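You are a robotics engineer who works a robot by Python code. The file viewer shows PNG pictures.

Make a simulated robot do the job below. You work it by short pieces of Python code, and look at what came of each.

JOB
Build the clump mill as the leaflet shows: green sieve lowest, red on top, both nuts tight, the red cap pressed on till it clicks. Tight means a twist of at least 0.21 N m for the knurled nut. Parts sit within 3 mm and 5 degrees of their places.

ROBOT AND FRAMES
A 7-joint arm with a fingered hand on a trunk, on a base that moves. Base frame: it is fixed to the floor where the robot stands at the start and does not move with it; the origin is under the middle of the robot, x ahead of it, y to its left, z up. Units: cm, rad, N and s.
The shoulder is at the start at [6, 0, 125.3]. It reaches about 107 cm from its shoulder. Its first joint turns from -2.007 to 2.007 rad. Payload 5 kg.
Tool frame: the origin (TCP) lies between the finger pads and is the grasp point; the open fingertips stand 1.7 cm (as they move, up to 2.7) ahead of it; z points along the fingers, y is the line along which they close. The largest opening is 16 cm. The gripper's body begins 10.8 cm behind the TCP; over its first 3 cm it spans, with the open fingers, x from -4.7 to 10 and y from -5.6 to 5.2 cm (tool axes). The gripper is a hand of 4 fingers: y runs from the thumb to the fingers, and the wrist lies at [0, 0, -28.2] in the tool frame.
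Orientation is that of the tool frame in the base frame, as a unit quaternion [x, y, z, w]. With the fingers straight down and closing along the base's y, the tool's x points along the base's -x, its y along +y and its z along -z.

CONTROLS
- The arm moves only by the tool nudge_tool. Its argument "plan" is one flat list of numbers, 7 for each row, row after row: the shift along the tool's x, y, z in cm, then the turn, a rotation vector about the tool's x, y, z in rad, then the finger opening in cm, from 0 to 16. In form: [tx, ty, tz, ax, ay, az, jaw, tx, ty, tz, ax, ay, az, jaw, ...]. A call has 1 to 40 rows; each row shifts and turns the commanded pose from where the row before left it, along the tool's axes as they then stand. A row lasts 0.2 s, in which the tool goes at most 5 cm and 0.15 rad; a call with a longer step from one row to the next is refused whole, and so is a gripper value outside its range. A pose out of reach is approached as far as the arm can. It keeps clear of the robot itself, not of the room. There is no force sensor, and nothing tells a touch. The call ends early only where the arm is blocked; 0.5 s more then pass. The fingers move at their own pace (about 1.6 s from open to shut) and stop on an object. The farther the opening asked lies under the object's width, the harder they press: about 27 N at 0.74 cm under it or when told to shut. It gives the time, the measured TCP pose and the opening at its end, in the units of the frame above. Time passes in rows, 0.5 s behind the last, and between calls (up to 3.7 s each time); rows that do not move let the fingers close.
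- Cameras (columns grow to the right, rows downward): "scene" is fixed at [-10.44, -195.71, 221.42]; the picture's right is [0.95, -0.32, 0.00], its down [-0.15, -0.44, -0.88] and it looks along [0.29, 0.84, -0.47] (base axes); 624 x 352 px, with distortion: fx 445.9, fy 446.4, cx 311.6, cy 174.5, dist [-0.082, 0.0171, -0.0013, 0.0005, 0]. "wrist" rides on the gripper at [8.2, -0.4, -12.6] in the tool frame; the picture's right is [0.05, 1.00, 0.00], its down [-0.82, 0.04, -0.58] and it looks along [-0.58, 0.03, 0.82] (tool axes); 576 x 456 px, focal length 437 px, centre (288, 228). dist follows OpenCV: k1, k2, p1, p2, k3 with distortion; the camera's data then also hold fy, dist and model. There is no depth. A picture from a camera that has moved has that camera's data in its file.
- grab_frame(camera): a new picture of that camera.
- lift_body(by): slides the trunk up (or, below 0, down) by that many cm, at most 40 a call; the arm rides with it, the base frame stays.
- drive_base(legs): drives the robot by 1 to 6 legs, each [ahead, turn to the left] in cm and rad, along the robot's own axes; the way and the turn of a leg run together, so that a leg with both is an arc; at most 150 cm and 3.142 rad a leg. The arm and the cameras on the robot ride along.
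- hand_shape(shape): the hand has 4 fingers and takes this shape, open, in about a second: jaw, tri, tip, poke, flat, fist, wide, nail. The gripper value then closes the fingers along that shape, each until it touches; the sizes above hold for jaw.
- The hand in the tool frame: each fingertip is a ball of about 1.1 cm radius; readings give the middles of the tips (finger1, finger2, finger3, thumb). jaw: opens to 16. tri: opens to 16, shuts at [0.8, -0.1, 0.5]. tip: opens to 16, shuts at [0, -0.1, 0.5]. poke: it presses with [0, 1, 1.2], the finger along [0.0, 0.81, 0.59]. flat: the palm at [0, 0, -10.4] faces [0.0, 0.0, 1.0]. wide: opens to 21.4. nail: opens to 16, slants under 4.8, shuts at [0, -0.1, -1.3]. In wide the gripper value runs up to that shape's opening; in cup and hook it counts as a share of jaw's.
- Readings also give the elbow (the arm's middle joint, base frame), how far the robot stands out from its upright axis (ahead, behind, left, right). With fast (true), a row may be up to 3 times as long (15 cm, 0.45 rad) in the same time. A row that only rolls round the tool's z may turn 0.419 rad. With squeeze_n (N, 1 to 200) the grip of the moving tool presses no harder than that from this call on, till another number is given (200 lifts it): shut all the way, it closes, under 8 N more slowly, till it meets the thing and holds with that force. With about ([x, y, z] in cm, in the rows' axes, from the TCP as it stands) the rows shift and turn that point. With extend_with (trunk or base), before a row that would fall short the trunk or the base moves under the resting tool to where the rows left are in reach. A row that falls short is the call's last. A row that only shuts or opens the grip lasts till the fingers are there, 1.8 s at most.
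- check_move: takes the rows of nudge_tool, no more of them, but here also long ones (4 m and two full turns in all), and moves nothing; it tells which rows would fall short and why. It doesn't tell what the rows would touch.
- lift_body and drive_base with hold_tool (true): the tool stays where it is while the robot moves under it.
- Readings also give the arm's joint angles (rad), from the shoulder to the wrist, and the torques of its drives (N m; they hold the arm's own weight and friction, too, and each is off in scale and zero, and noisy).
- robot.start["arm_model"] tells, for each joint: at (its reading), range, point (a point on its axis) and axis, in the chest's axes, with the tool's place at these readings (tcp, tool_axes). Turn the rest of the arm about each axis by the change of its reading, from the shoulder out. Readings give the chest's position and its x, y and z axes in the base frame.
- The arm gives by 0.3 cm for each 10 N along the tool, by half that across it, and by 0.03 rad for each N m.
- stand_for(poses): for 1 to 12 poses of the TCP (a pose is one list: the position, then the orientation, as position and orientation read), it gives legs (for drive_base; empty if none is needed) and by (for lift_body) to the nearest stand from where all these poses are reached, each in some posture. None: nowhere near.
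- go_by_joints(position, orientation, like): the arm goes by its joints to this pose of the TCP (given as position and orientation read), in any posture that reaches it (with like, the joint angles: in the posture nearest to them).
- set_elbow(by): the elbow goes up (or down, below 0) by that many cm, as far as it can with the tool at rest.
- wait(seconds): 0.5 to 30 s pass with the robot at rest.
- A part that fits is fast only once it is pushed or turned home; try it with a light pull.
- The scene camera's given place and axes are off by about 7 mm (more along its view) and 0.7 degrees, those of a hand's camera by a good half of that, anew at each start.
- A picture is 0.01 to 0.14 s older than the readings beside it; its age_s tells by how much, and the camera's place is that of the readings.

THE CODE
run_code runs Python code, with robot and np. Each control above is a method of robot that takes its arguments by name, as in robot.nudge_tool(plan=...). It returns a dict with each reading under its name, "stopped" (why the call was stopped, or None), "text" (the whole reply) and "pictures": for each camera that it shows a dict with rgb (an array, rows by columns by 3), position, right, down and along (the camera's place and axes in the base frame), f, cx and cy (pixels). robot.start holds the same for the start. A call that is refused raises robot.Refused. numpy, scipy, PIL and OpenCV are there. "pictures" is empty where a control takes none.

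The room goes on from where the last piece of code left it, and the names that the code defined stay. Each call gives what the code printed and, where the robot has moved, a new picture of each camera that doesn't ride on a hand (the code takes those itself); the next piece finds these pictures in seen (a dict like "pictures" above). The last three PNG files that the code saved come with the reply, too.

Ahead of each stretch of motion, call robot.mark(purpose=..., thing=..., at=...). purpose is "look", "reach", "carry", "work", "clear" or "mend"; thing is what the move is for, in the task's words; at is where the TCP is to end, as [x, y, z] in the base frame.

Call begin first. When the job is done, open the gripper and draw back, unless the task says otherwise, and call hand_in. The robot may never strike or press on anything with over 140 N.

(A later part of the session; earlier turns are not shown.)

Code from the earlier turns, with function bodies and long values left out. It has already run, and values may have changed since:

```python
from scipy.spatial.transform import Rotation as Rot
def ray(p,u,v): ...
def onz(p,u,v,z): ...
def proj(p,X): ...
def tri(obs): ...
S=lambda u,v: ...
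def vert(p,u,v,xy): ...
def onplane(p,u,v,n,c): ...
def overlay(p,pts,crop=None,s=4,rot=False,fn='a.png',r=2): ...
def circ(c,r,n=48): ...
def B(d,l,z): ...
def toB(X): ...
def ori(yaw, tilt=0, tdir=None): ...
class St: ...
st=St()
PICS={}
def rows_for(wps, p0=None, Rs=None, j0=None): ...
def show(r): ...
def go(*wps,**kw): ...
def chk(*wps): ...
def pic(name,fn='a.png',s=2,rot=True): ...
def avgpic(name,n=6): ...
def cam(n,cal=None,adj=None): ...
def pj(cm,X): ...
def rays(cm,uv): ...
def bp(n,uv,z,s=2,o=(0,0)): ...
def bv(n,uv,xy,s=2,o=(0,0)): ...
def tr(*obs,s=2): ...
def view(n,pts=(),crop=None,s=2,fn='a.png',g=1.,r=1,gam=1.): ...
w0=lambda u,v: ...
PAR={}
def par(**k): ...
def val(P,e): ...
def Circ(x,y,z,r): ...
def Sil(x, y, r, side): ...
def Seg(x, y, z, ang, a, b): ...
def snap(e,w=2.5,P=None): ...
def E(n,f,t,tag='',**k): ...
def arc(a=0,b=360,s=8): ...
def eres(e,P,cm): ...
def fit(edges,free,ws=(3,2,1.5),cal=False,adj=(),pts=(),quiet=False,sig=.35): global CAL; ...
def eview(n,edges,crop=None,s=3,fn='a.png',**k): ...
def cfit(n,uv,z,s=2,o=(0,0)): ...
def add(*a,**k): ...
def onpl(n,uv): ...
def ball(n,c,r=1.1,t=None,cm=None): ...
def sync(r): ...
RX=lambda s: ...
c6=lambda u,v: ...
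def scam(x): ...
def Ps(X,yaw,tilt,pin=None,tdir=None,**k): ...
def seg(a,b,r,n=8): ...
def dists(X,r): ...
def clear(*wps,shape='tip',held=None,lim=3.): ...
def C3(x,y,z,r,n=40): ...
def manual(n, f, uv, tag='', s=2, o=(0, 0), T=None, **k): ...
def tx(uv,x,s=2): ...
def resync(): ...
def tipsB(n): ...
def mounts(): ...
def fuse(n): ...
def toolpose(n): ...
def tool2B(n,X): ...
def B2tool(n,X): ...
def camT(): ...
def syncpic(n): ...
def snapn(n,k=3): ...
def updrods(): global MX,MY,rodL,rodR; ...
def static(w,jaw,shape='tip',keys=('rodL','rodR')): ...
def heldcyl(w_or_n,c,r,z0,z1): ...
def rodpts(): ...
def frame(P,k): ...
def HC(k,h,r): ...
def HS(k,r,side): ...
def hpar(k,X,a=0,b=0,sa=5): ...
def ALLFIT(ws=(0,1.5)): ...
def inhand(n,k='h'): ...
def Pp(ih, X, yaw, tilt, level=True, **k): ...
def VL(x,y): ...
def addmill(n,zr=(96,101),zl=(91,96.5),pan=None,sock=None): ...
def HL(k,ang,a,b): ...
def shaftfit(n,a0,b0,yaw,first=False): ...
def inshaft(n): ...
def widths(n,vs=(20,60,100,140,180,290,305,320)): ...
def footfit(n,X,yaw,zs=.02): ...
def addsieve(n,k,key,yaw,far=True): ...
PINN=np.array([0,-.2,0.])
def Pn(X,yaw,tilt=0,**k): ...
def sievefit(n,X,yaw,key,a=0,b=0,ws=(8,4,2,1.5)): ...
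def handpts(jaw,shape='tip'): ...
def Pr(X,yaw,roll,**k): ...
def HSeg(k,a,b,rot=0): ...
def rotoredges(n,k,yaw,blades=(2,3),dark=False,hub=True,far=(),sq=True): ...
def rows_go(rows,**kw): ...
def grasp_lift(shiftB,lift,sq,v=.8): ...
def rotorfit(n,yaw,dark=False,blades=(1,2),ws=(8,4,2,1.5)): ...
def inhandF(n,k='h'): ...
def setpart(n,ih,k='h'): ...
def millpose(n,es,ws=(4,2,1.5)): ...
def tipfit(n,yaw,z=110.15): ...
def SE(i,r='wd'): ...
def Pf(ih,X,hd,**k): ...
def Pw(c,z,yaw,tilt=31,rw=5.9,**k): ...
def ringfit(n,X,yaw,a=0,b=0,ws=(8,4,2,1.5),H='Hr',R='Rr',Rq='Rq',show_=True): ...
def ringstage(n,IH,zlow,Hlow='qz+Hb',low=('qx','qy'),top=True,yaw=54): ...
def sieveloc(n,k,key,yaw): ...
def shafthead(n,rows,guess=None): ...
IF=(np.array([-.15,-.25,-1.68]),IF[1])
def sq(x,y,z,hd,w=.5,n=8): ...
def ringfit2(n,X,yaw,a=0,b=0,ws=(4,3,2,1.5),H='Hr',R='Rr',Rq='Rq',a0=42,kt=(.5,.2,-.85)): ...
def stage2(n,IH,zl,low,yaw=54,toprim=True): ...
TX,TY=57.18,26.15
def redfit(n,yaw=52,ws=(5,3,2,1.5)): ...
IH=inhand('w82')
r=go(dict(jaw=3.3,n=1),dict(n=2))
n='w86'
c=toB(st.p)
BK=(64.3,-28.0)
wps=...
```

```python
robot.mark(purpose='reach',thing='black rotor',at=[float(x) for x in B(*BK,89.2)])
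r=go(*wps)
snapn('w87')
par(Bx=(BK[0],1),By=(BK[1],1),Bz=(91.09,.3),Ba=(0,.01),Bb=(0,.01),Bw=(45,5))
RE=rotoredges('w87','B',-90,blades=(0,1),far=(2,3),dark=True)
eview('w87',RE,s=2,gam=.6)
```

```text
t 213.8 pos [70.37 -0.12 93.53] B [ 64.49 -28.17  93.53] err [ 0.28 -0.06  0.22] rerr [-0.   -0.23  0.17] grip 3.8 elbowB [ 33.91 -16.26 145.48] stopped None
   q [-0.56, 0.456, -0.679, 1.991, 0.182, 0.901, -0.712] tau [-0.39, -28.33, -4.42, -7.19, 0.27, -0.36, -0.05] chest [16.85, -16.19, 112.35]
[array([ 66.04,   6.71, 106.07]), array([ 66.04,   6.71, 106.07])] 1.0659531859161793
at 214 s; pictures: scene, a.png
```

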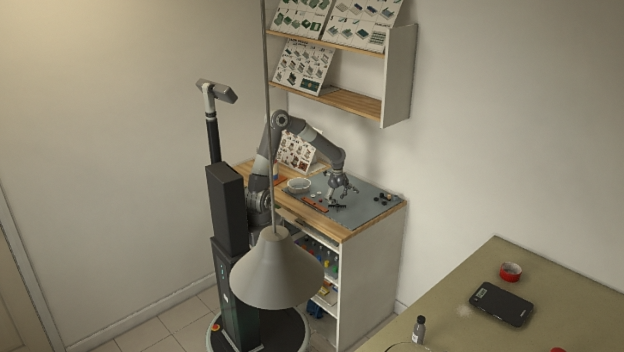

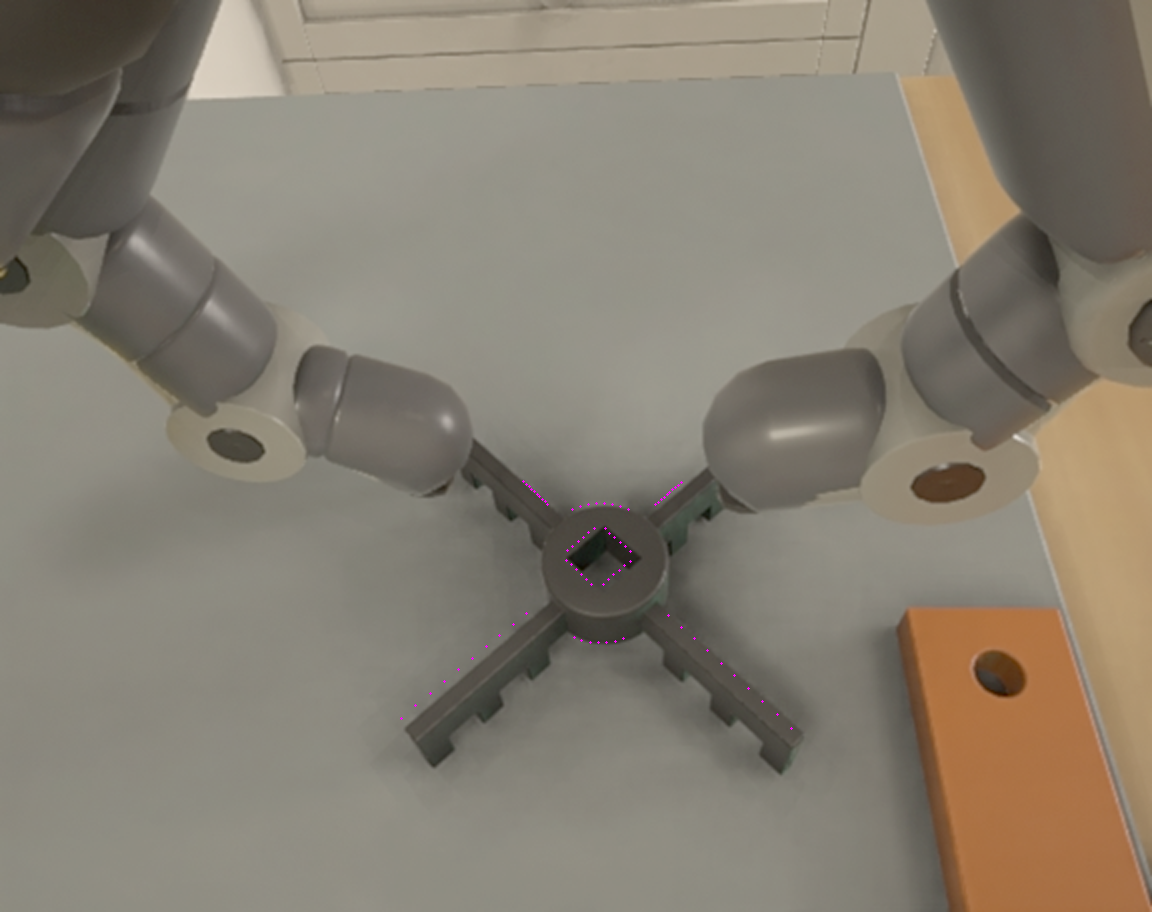

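```python
db0=PAR['db']; par(db=(.4,.2),Bx=(BK[0]-.1,1),By=(BK[1]+.05,1),Bz=(91.09,.1))
RE=rotoredges('w87','B',-90,blades=(0,1),far=(2,3),dark=True)
fit(RE[:6],'Bx By Bz Bw',ws=(4,2,1.5))
fit(RE,'Bx By Bz Bw db',ws=(6,4,2,1.5))
eview('w87',RE,crop=(190,220,430,400),s=4,gam=.6)
print(tool2B('w87',PINN))
```

```text
Bx=64.195(0.01) By=-28.026(0.02) Bz=90.949(0.04) Bw=44.732(0.81)
w87/sq:6/6,0.27 w87/sq:4/6,0.55 w87/sq:6/6,0.20 w87/sq:6/6,0.09 w87/hubfar:8/8,0.13 w87/hubbot:7/7,0.20
Bx=64.194(0.00) By=-28.025(0.02) Bz=90.950(0.04) Bw=45.663(0.05) db=0.336(0.01)
w87/sq:6/6,0.23 w87/sq:4/6,0.55 w87/sq:6/6,0.22 w87/sq:6/6,0.07 w87/hubfar:8/8,0.13 w87/hubbot:7/7,0.21 w87/bt:10/10,0.11 w87/bt:8/10,0.17 w87/bt:10/10,0.06 w87/bt:10/10,0.07
[ 64.29 -28.28  93.53]
at 214 s; pictures: a.png
```

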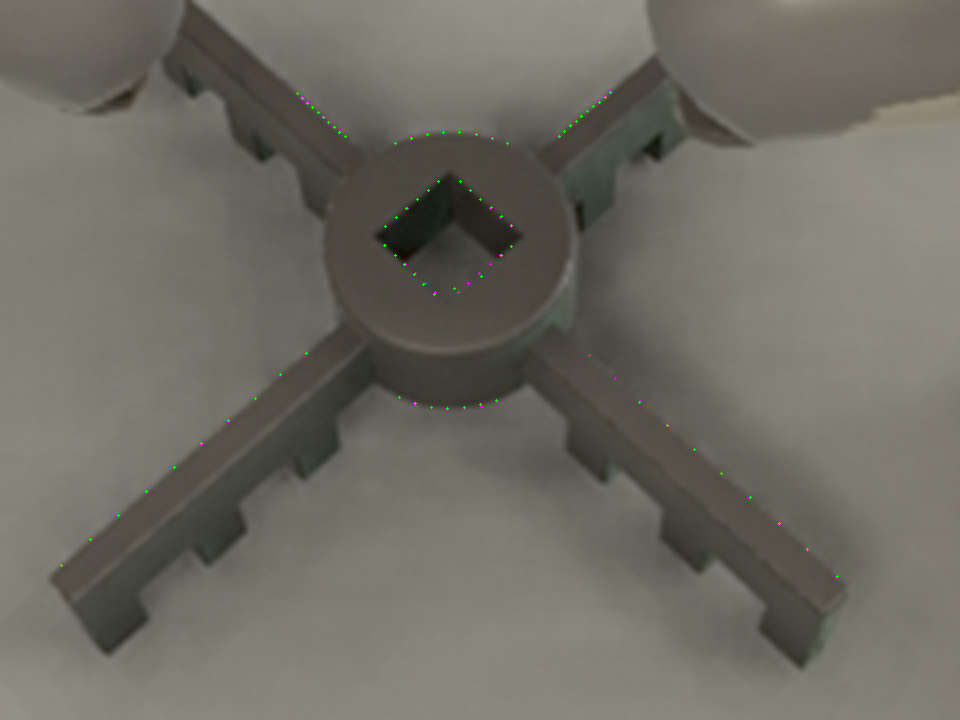

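```python
r=go(Pr((63.95,-27.8,89.35),-89.6,3,v=1.4))
snapn('w88')
RE=rotoredges('w88','B',-90,blades=(0,1),far=(2,3),dark=True)
par(Bz=(91.05,.05),By=(-27.95,1))
fit(RE,'Bx By Bz Bw',ws=(5,3,1.5))
eview('w88',RE,s=2,gam=.6)
print(tool2B('w88',PINN), B2tool('w88',[PAR['Bx'],PAR['By'],PAR['Bz']]))
```

```text
t 214.9 pos [70.21 -0.09 89.54] B [ 64.35 -28.08  89.54] err [ 0.3  -0.18  0.18] rerr [-0.05 -0.08  0.43] grip 3.77 elbowB [ 36.63 -15.44 144.23] stopped None
   q [-0.529, 0.527, -0.639, 2.011, 0.283, 0.815, -0.756] tau [-0.39, -29.59, -4.83, -6.44, 0.29, -0.33, -0.08] chest [16.84, -16.18, 112.38]
[array([ 65.94,   6.86, 102.16]), array([ 65.94,   6.86, 102.16])] 2.6365918412930474
Bx=64.139(0.00) By=-28.113(0.02) Bz=90.921(0.02) Bw=45.657(0.05)
w88/sq:6/6,0.27 w88/sq:6/6,0.41 w88/sq:6/6,0.40 w88/sq:6/6,0.23 w88/hubfar:8/8,0.31 w88/hubbot:7/7,0.37 w88/bt:10/10,0.10 w88/bt:5/10,0.16 w88/bt:10/10,0.15 w88/bt:10/10,0.13
[ 64.23 -28.14  89.58] [ 0.03 -0.22 -1.34]
at 215 s; pictures: scene, a.png
```

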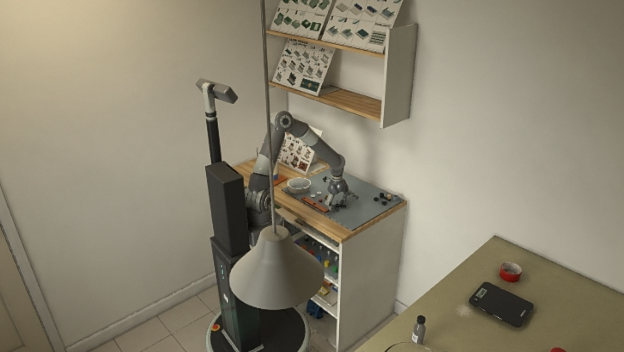

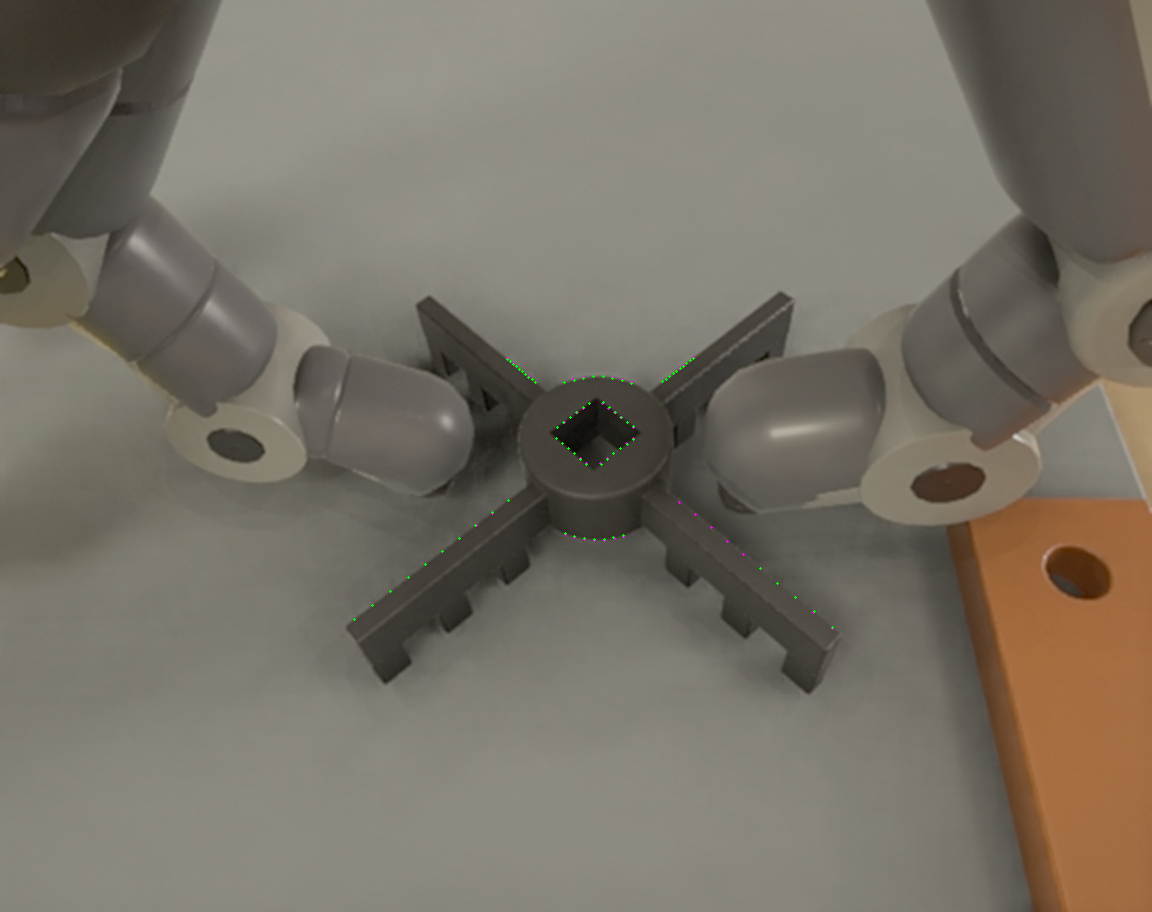

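```python
r=grasp_lift((0,.1,-.28),3.2,10)
snapn('w89')
X=tool2B('w89',[-.1,-.25,-1.6]); hpar('h',X,0,0); par(hw=(45.6,3))
HE=rotorfit('w89',-90,blades=(0,1),dark=True)
eview('w89',HE,s=2,gam=.6)
IFw=IF; IF=inhandF('w89'); print(IF[0],np.degrees(Rot.from_matrix(IF[1]).as_euler('zyx')))
```

```text
t 217.3 pos [70.07 -0.05 92.38] B [ 64.24 -27.99  92.38] err [ 0.2  -0.23  0.1 ] rerr [-0.05 -0.08  0.28] grip 2.08 elbowB [ 34.56 -15.66 145.17] stopped None
   q [-0.56, 0.473, -0.672, 2.002, 0.209, 0.876, -0.726] tau [0.09, -27.33, -4.36, -7.24, 0.14, -0.1, -0.04] chest [16.86, -16.18, 112.37]
[[3.03, 9.73, 0.27], [-0.06, 1.94, -1.19], [-2.98, 9.9, 0.28], [0.02, -2.46, -1.37]]
[array([ 65.72,   6.95, 104.9 ]), array([ 65.72,   6.95, 104.9 ])] 2.8870829779889537
hx=63.992(0.01) hy=-28.226(0.02) hz=93.955(0.03) ha=0.231(0.10) hb=-1.044(0.63) hw=45.827(0.26)
w89/sq:5/6,0.71 w89/sq:6/6,0.55 w89/sq:6/6,0.51 w89/sq:6/6,0.51 w89/hubfar:8/8,0.07 w89/hubbot:7/7,0.28 w89/bt:8/10,0.03 w89/bt:7/10,0.01 w89/bt:10/10,0.11 w89/bt:10/10,0.11
[-0.22 -0.22 -1.59] [ -44.92   -0.3  -177.97]
at 217 s; pictures: scene, a.png
```

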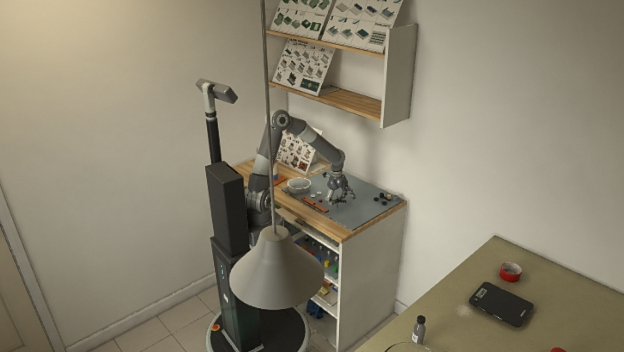

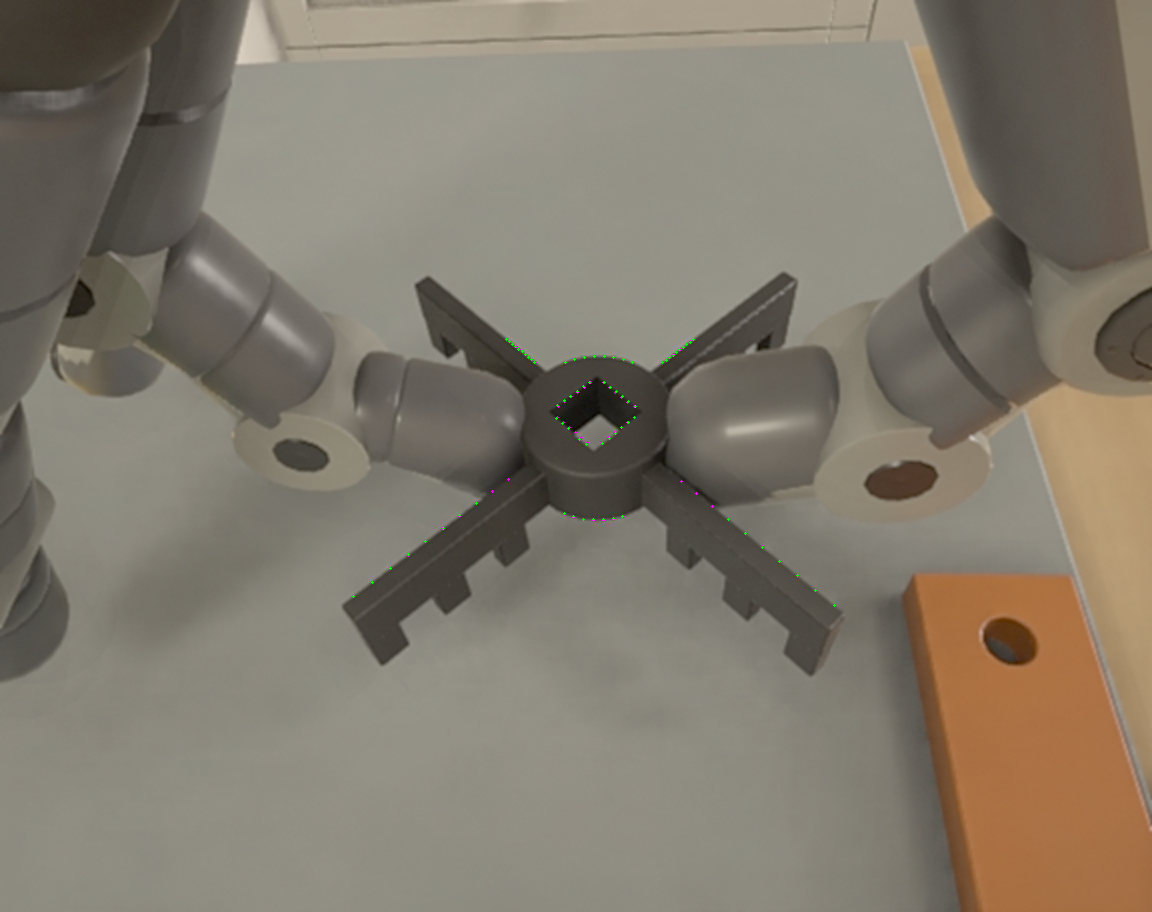

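```python
def heading(n,rows,x=57.14,y=26.13):
    PAR.update(sbx=x,sby=y,stx=x,sty=y)
    o=shafthead(n,rows); cm=cam(n); zz=np.arange(97,109,.05); out=[]
    for v,l,m,rr,q,az in o:
        qs=[]; S=np.arange(0,25,2.)
        for sw in S:
            P=dict(PAR); P['sw']=sw
            us=[np.interp(v,u[::-1,1],u[::-1,0]) for u in [pj(cm,SE(i,.68)(P,zz,None)) for i in range(4)]]
            qs.append((us[2]-(us[1]+us[3])/2)/((us[3]-us[1])/2))
        out.append(np.interp(q,qs,S))
    return np.round(out,1)
print(heading('w60',range(40,200,20)))
print(heading('w69',range(40,200,15)))
try: print(heading('w86',range(90,200,10)))
except Exception as e: print(e)
view('w86',[np.concatenate([SE(i,.68)(PAR,np.arange(101.5,108.7,.3),None) for i in range(4)])],crop=(260,0,440,280),s=4)
```

```text
[13.3 12.6 13.1 13.  13.4 13.3 13.5 13.5]
[12.  11.9 12.  12.2 12.3 12.2 12.1 12.  12.1 12.3 13.4]
[ 8.2 12.3 10.   5.4 10.3  3.1  9.9 10.3 10.4 10.6  0. ]
at 217 s; pictures: a.png
```

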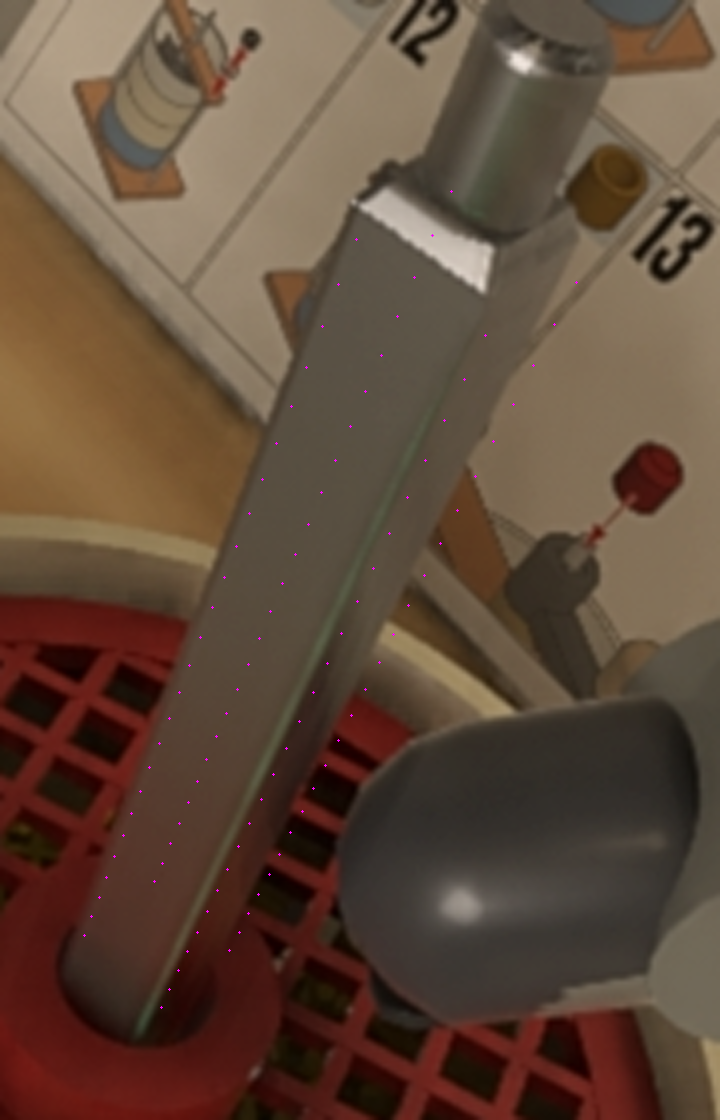

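```python
IF=(np.array([-.15,-.22,-1.68]),IFw[1]); HD=191.3; OX,OY=57.27,26.32
HP=heldcyl('w89',(PAR['hx'],PAR['hy']),5.1,PAR['hz']-2.1,PAR['hz'])
wps=[Pf(IF,(64,-26.5,99),55,v=3,w=.14),Pf(IF,(58.7,6,113.8),160,v=4.3,w=.14),Pf(IF,(OX,OY-.3,113.2),HD,v=3.5,w=.11,blend=.6),Pf(IF,(OX,OY,111.8),HD,v=.7)]
clear(*wps,shape='nailheld',held=HP[:-1])
robot.mark(purpose='carry',thing='black rotor',at=[float(x) for x in Pf(IF,(TX,TY,102.5),HD)['p']])
r=go(*wps)
snapn('w90'); setpart('w90',IF)
print({k:round(PAR[k],2) for k in 'hx hy hz ha hb hw'.split()})
HE=rotoredges('w90','h',57,blades=(0,1),far=(2,3),dark=True)
view('w90',[sq(PAR['hx'],PAR['hy'],108.72,11.3),C3('u2x','u2y','u2z+4','Rr',120),np.concatenate([e['f'](PAR,e['t'],cam('w90')[0]) for e in HE])],crop=(200,170,420,370),s=5,fn='a.png',gam=.7)
```

```text
23 rows, reach 69.7 {'shaft': (0.7, 22), 'held-shaft': (1.6, 18)} every row is in reach

t 222.4 pos [ 41.64  46.65 110.21] B [ 56.79  26.18 110.21] err [-0.06 -0.24  0.08] rerr [ 0.28 -0.04  0.16] grip 2.08 elbowB [ 30.78  -3.58 142.54] stopped None
   q [-0.988, 0.585, -0.066, 1.187, -0.401, 1.642, -2.251] tau [0.42, -39.7, -0.54, -9.28, 0.45, -0.07, 0.0] chest [16.83, -16.2, 112.4]
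[array([ 41.29,  38.23, 122.74]), array([ 41.29,  38.23, 122.74])] 6.676392949967512
{'hx': 57.07, 'hy': 26.11, 'hz': 111.91, 'ha': 0.21, 'hb': -0.12, 'hw': -168.56}
at 222 s; pictures: scene, a.png
```

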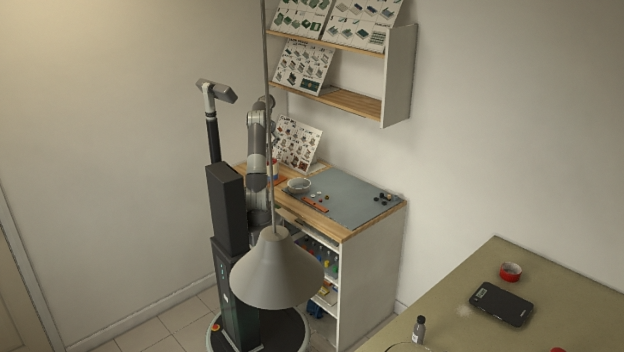

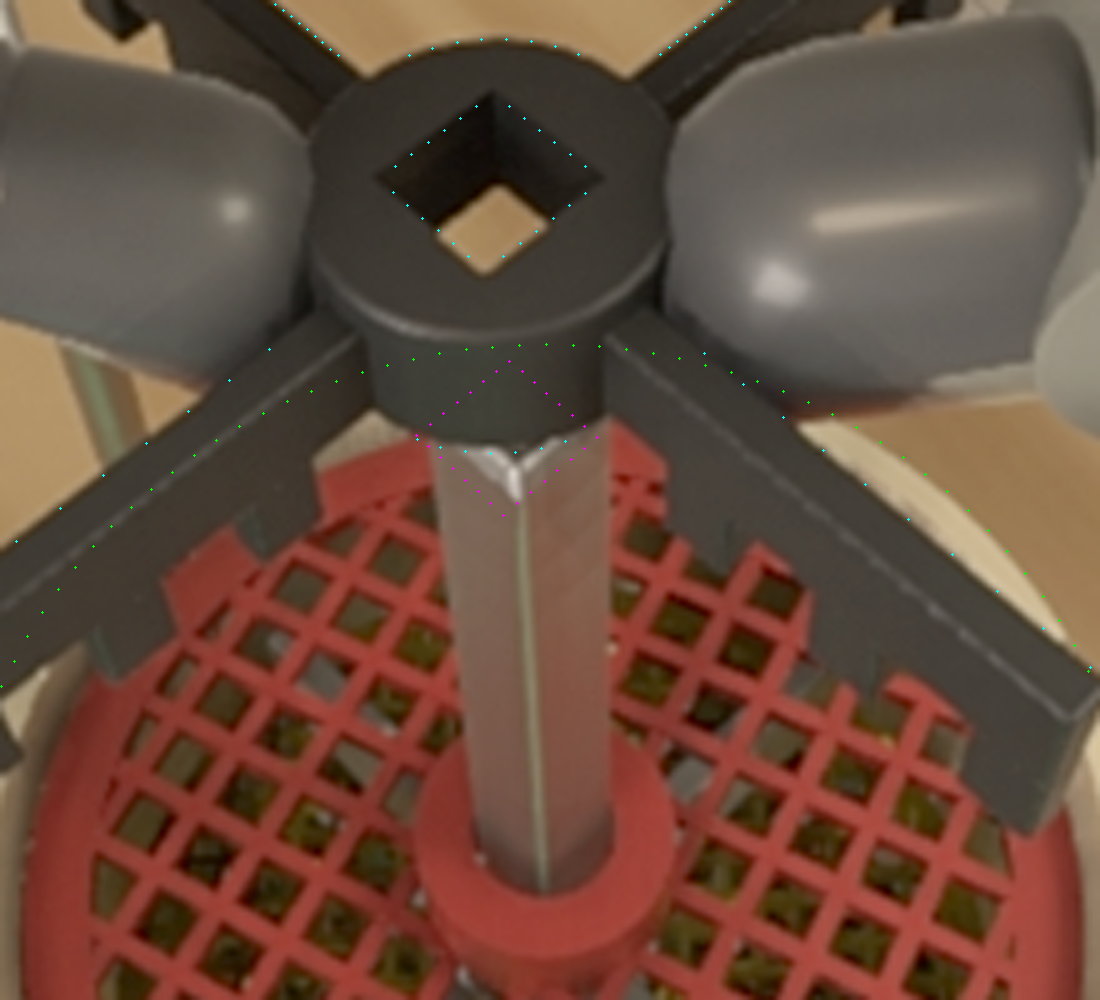

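```python
OX+=.08;OY-=.01
r=go(Pf(IF,(OX,OY,110.5),HD,v=.33))
snapn('w91'); setpart('w91',IF)
print({k:round(PAR[k],2) for k in 'hx hy hz ha hb hw'.split()})
HE=rotoredges('w91','h',57,blades=(0,1),far=(2,3),dark=True)
eview('w91',HE,crop=(170,130,430,350),s=4,gam=.6)
```

```text
t 223.5 pos [ 41.82  46.69 108.95] B [ 56.97  26.14 108.95] err [ 0.04 -0.22  0.12] rerr [ 0.28 -0.04  0.16] grip 2.08 elbowB [ 31.12  -3.6  142.14] stopped None
   q [-0.984, 0.592, -0.063, 1.208, -0.386, 1.606, -2.239] tau [-0.79, -39.18, -0.45, -8.92, 0.44, -0.09, -0.03] chest [16.85, -16.17, 112.4]
[array([ 41.49,  38.29, 121.47]), array([ 41.49,  38.29, 121.47])] 1.7528503695581545
{'hx': 57.26, 'hy': 26.08, 'hz': 110.64, 'ha': 0.18, 'hb': -0.15, 'hw': -168.52}
at 224 s; pictures: scene, a.png
```

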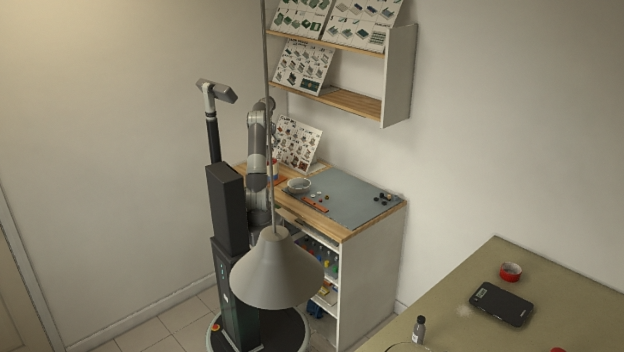

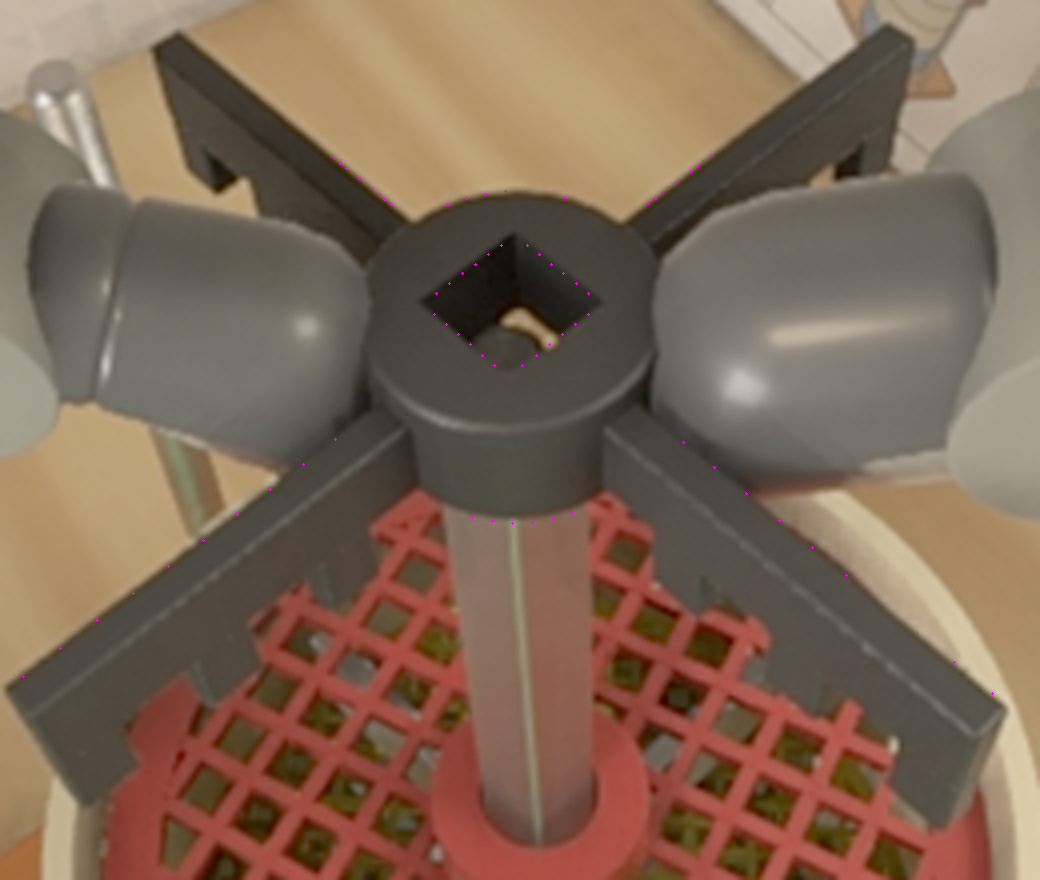

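```python
OX-=.10;OY-=.02
r=go(Pf(IF,(OX,OY,110.4),HD,n=1),Pf(IF,(OX,OY,109.3),HD,v=.3))
snapn('w92'); setpart('w92',IF)
print({k:round(PAR[k],2) for k in 'hx hy hz ha hb hw'.split()})
HE=rotoredges('w92','h',57,blades=(0,1),far=(2,3),dark=True)
eview('w92',HE,crop=(170,130,430,350),s=4,gam=.6)
```

```text
t 225.0 pos [ 41.72  46.64 107.67] B [ 56.86  26.14 107.67] err [ 0.03 -0.21  0.04] rerr [ 0.28 -0.04  0.16] grip 2.08 elbowB [ 30.4   -2.9  142.29] stopped None
   q [-1.011, 0.597, -0.101, 1.236, -0.347, 1.566, -2.239] tau [0.36, -39.75, -0.67, -9.36, 0.34, 0.13, -0.04] chest [16.91, -16.22, 112.29]
[array([ 41.23,  38.35, 120.18]), array([ 41.23,  38.35, 120.18])] 4.791268173326835
{'hx': 57.08, 'hy': 26.17, 'hz': 109.36, 'ha': 0.21, 'hb': -0.09, 'hw': -168.5}
at 225 s; pictures: scene, a.png
```

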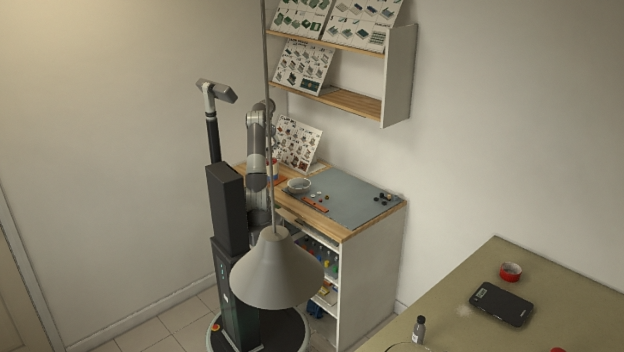

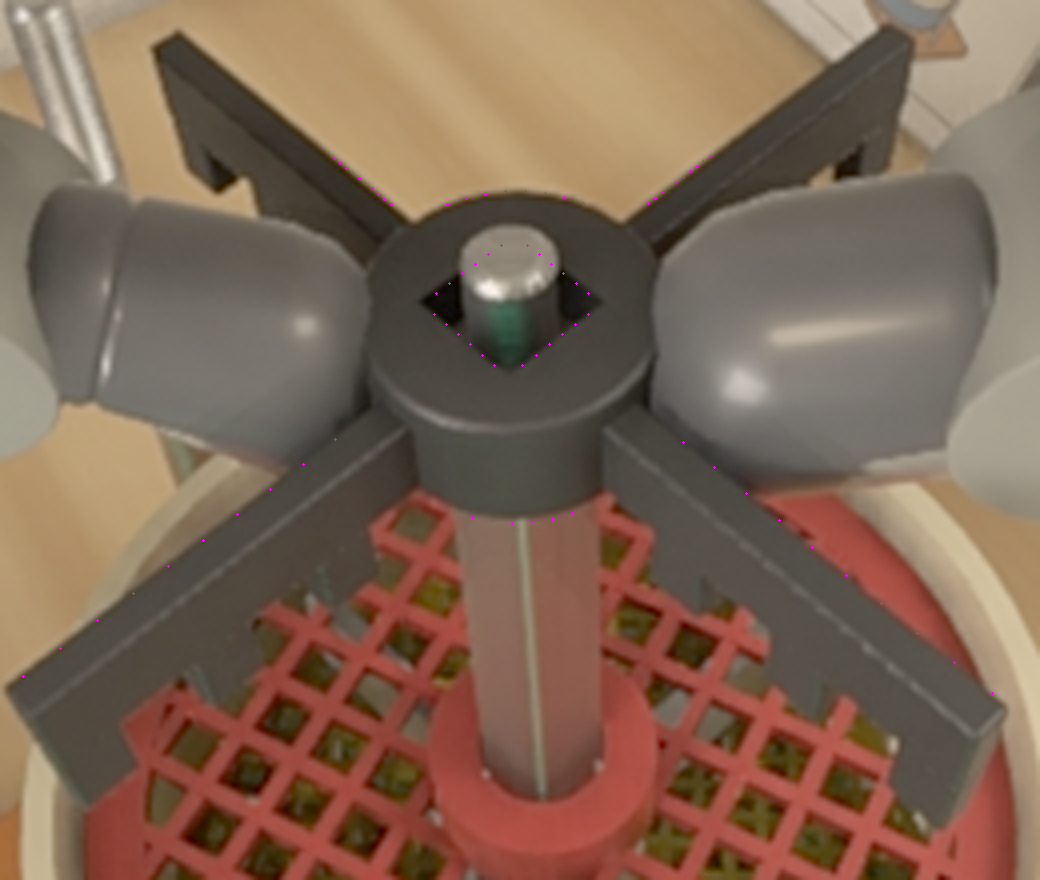

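```python
w=Pf(IF,(OX+.03,OY,102.75),188.3,v=1.3)
r=go(w)
snapn('w93'); setpart('w93',IF)
print({k:round(PAR[k],2) for k in 'hx hy hz ha hb hw'.split()})
HE=rotoredges('w93','h',53,blades=(0,1),far=(2,3),dark=True)
eview('w93',HE,s=2,gam=.7)
```

```text
t 226.5 pos [ 41.64  46.61 101.21] B [ 56.77  26.14 101.21] err [-0.08 -0.27  0.13] rerr [0.3  0.05 0.15] grip 2.09 elbowB [ 31.77  -2.1  141.33] stopped None
   q [-1.005, 0.634, -0.089, 1.342, -0.276, 1.377, -2.126] tau [0.15, -40.33, -0.79, -9.01, 0.41, -0.03, -0.07] chest [16.9, -16.25, 112.29]
[array([ 40.92,  38.19, 113.74]), array([ 40.92,  38.19, 113.74])] 2.0212457866309292
{'hx': 57.06, 'hy': 26.05, 'hz': 102.91, 'ha': 0.26, 'hb': -0.09, 'hw': -171.44}
at 227 s; pictures: scene, a.png
```

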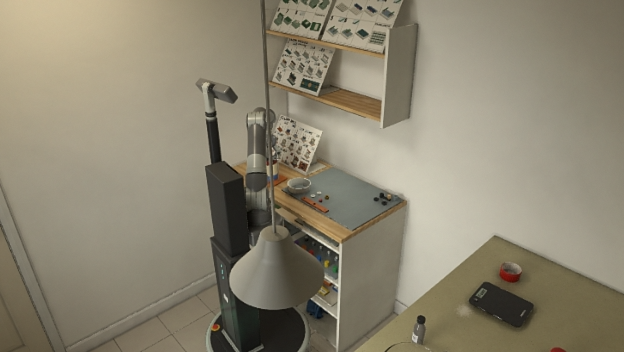

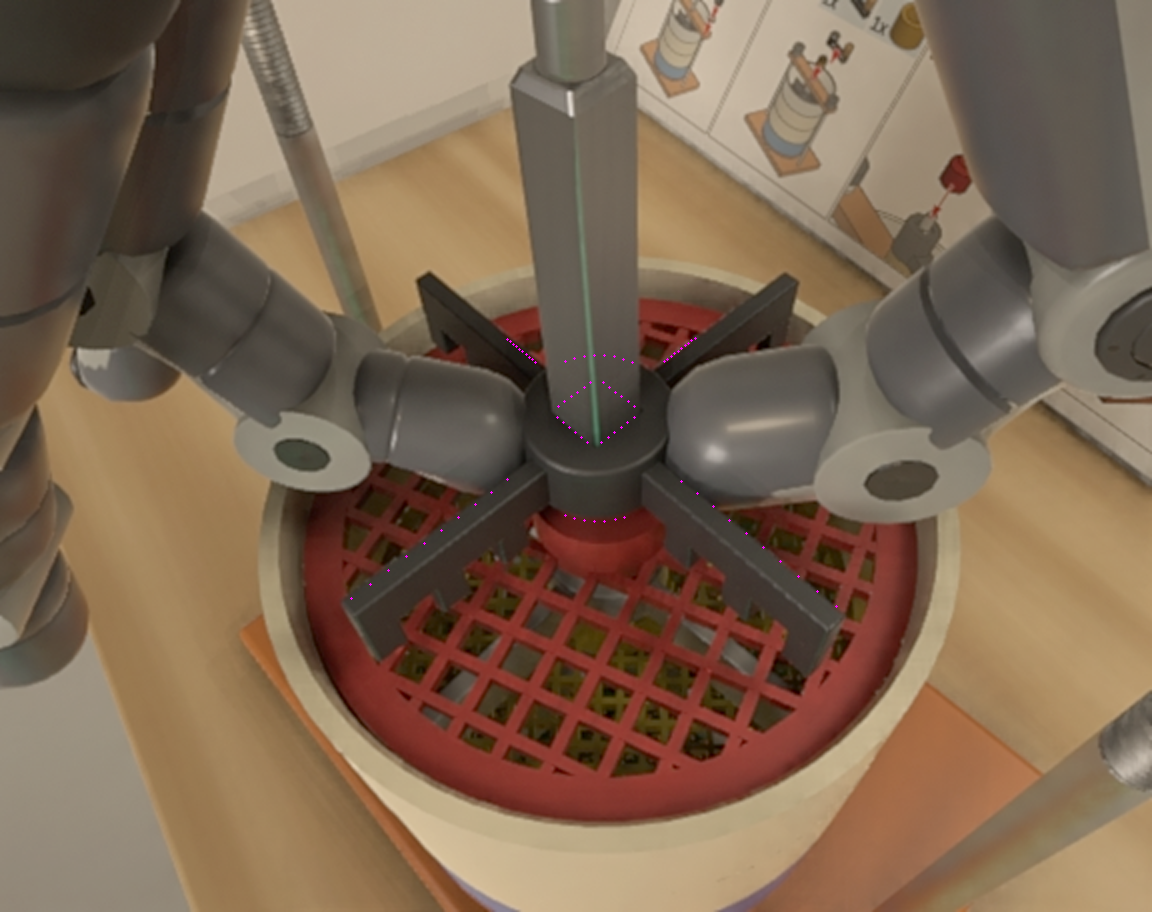

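```python
robot.mark(purpose='clear',thing='black rotor',at=[float(x) for x in st.p])
r=go(dict(jaw=3.7,n=1),dict(n=2))
snapn('w94')
par(Cx=(57.1,.3),Cy=(26.1,.3),Cz=(102.47,.3),Ca=(0,.5),Cb=(0,.5),Cw=(189,4))
RE=rotoredges('w94','C',53,blades=(0,1),far=(2,3),sq=False,hub=False,dark=True)+[E('w94',HC('C','-ht','Rt'),arc(53+155,53+205,8),'hubbot',key=(.6,.6,.5))]
fit(RE,'Cx Cy Cz Cw',ws=(5,3,1.5))
eview('w94',RE,s=2,gam=.7)
for n in ('w77','w78','w21','w22','w4'):
    print(n,pj(cam(n),np.array([[PAR['ox'],PAR['oy'],93]])))
view('w4',s=2,fn='b.png')
```

```text
t 228.4 pos [ 41.63  46.62 101.25] B [ 56.77  26.15 101.25] err [-0.09 -0.26  0.17] rerr [ 0.37 -0.04  0.31] grip 3.73 elbowB [ 31.77  -2.1  141.33] stopped None
   q [-1.005, 0.634, -0.089, 1.342, -0.276, 1.377, -2.126] tau [-0.07, -39.74, -1.04, -8.97, 0.3, 0.01, -0.06] chest [16.89, -16.24, 112.29]
[array([ 40.91,  38.19, 113.77]), array([ 40.91,  38.19, 113.77])] 1.1006322591780378
Cx=56.801(0.02) Cy=25.615(0.03) Cz=103.290(0.05) Cw=189.433(0.10)
w94/bt:2/10,0.31 w94/bt:5/10,0.39 w94/bt:2/10,0.61 w94/bt:4/10,0.40 w94/hubbot:7/7,0.30
w77 [[-38.61 786.29]]
w78 [[-187.06  896.59]]
w21 [[738.32 584.72]]
w22 [[-469.22  445.23]]
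w4 [[507.75 330.11]]
at 228 s; pictures: scene, a.png, b.png
```

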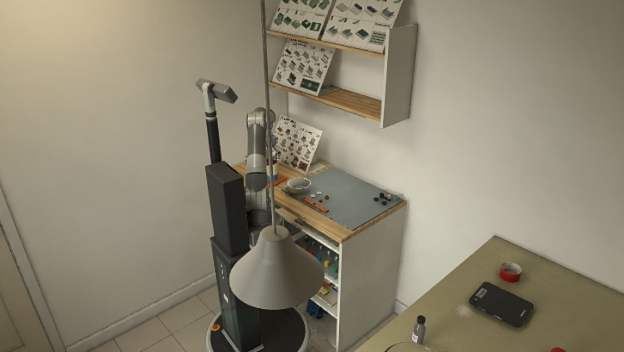

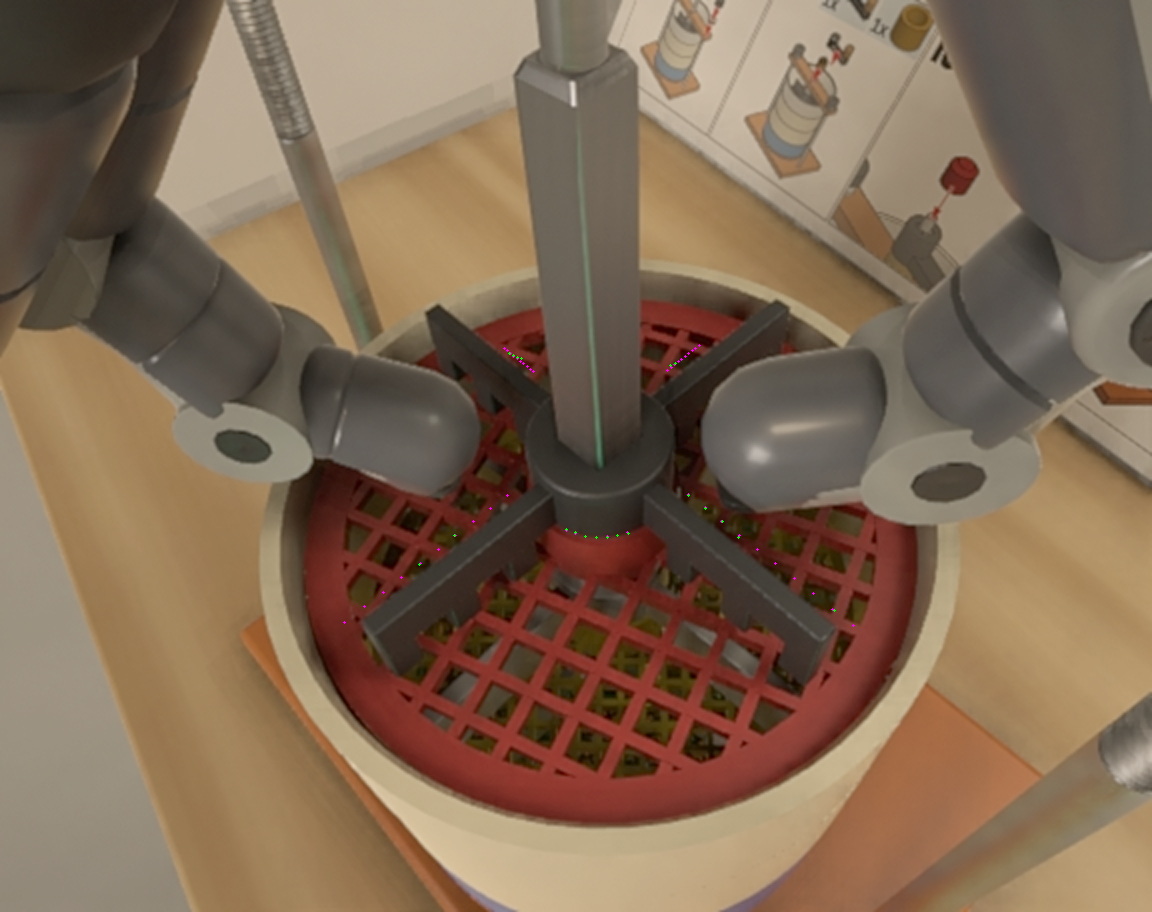

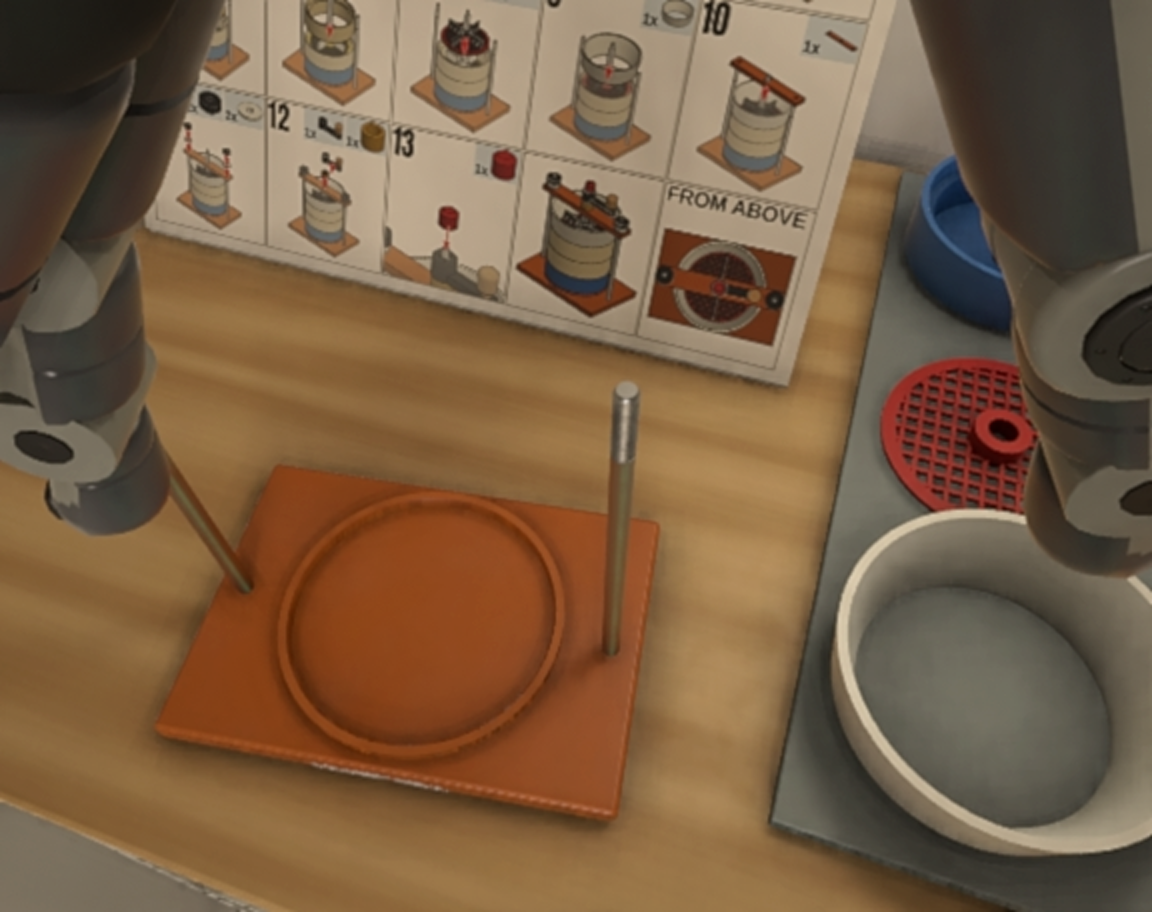

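```python
c=toB(st.p); HC_=(PAR['ox'],PAR['oy'])
PINJ=np.array([0,-.1,.5])
def Pj(X,yaw,**k): return Ps(X,yaw,0,pin=PINJ,**k)
print(static(Pj((*HC_,91.2),55),16,'jaw',keys=('rodR','hopper','pan','leaflet')))
for yw in(55,62,70): print(yw,static(Pj((57.15,26.13,102.4),yw),16,'jaw',keys=('rodR','rodL','pan','shaft')),static(Pj((57.15,26.13,102.4),yw),13.3,'jaw',keys=('rodR','rodL','pan','shaft')))
print(bp('w4',[(0,800),(260,912)],88.5))
view('w1',crop=(0,240,200,440),s=5,gam=.8)
```

```text
{'rodR': 6.87, 'hopper': 0.11, 'pan': 8.96, 'leaflet': 17.05}
55 {'rodR': 4.41, 'rodL': 1.83, 'pan': 2.07, 'shaft': 3.15} {'rodR': 4.42, 'rodL': 1.78, 'pan': 1.1, 'shaft': 3.15}
62 {'rodR': 5.2, 'rodL': 2.74, 'pan': 2.07, 'shaft': 3.15} {'rodR': 5.22, 'rodL': 2.72, 'pan': 1.1, 'shaft': 3.15}
70 {'rodR': 6.08, 'rodL': 3.79, 'pan': 2.07, 'shaft': 3.15} {'rodR': 6.11, 'rodL': 3.75, 'pan': 1.1, 'shaft': 3.15}
[[44.1  39.51 88.5 ]
 [44.09 27.14 88.5 ]]
at 228 s; pictures: a.png
```

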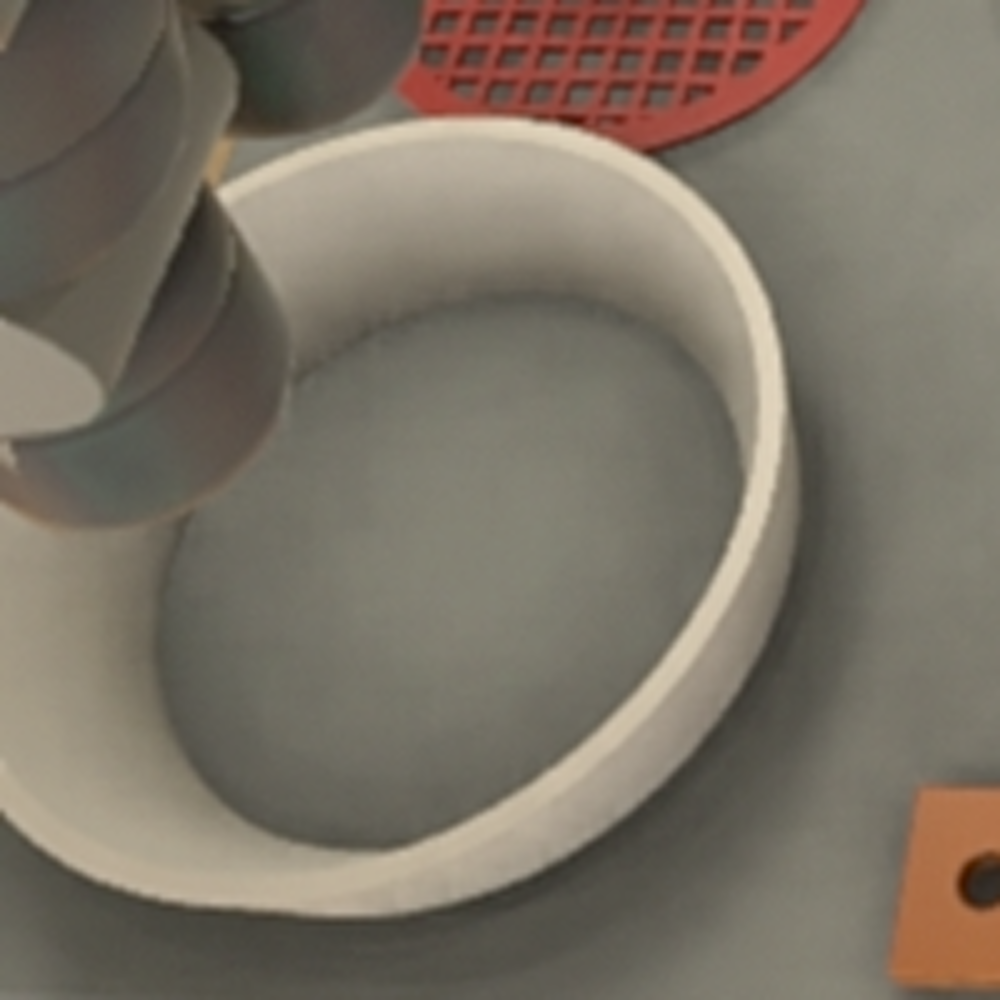

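```python
print(PICS['w1'].get('tips'), robot.start['fingertips'])
# hand links in tool frame from the first open-jaw picture
view('w4',s=1,fn='a.png')
```

```text
None [[2.99, 8.98, 0.67], [0.05, 8.91, 0.62], [-2.95, 9.01, 0.72], [-0.04, -9.17, 0.37]]
at 228 s; pictures: a.png
```

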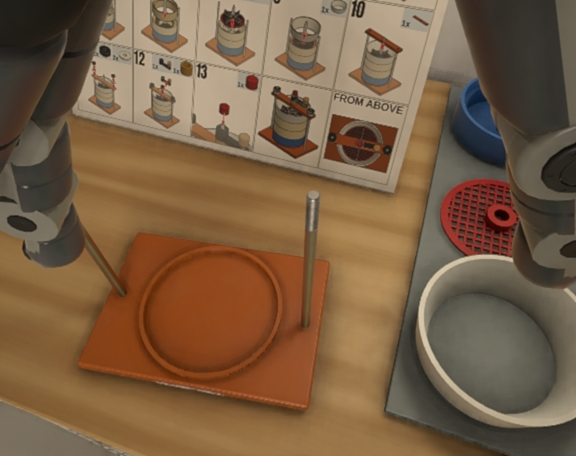

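```python
r=go(dict(p=B(c[0],c[1],113.3),v=3.4))
robot.mark(purpose='reach',thing='white hopper',at=[float(x) for x in Pj((*HC_,92),58)['p']])
r=robot.hand_shape(shape='jaw'); st.jaw=16; st.r=r
wps=[Pj((61,6,112),58,v=4.2),Pj((HC_[0],HC_[1]+.1,102),58,v=4),Pj((HC_[0]+.05,HC_[1]+.1,95.8),58,v=3)]
clear(*wps,shape='jaw')
```

```text
t 229.7 pos [ 41.69  46.54 113.49] B [ 56.79  26.06 113.49] err [-0.03 -0.34  0.19] rerr [ 0.44 -0.13  0.31] grip 3.73 elbowB [ 30.57  -3.45 142.71] stopped None
   q [-0.993, 0.572, -0.079, 1.127, -0.433, 1.73, -2.239] tau [-0.13, -38.92, -0.95, -9.82, 0.23, 0.13, -0.08] chest [16.91, -16.22, 112.28]
10 rows, reach 68.5 {'hopper': (2.3, 9)} every row is in reach
at 231 s; pictures: scene
```

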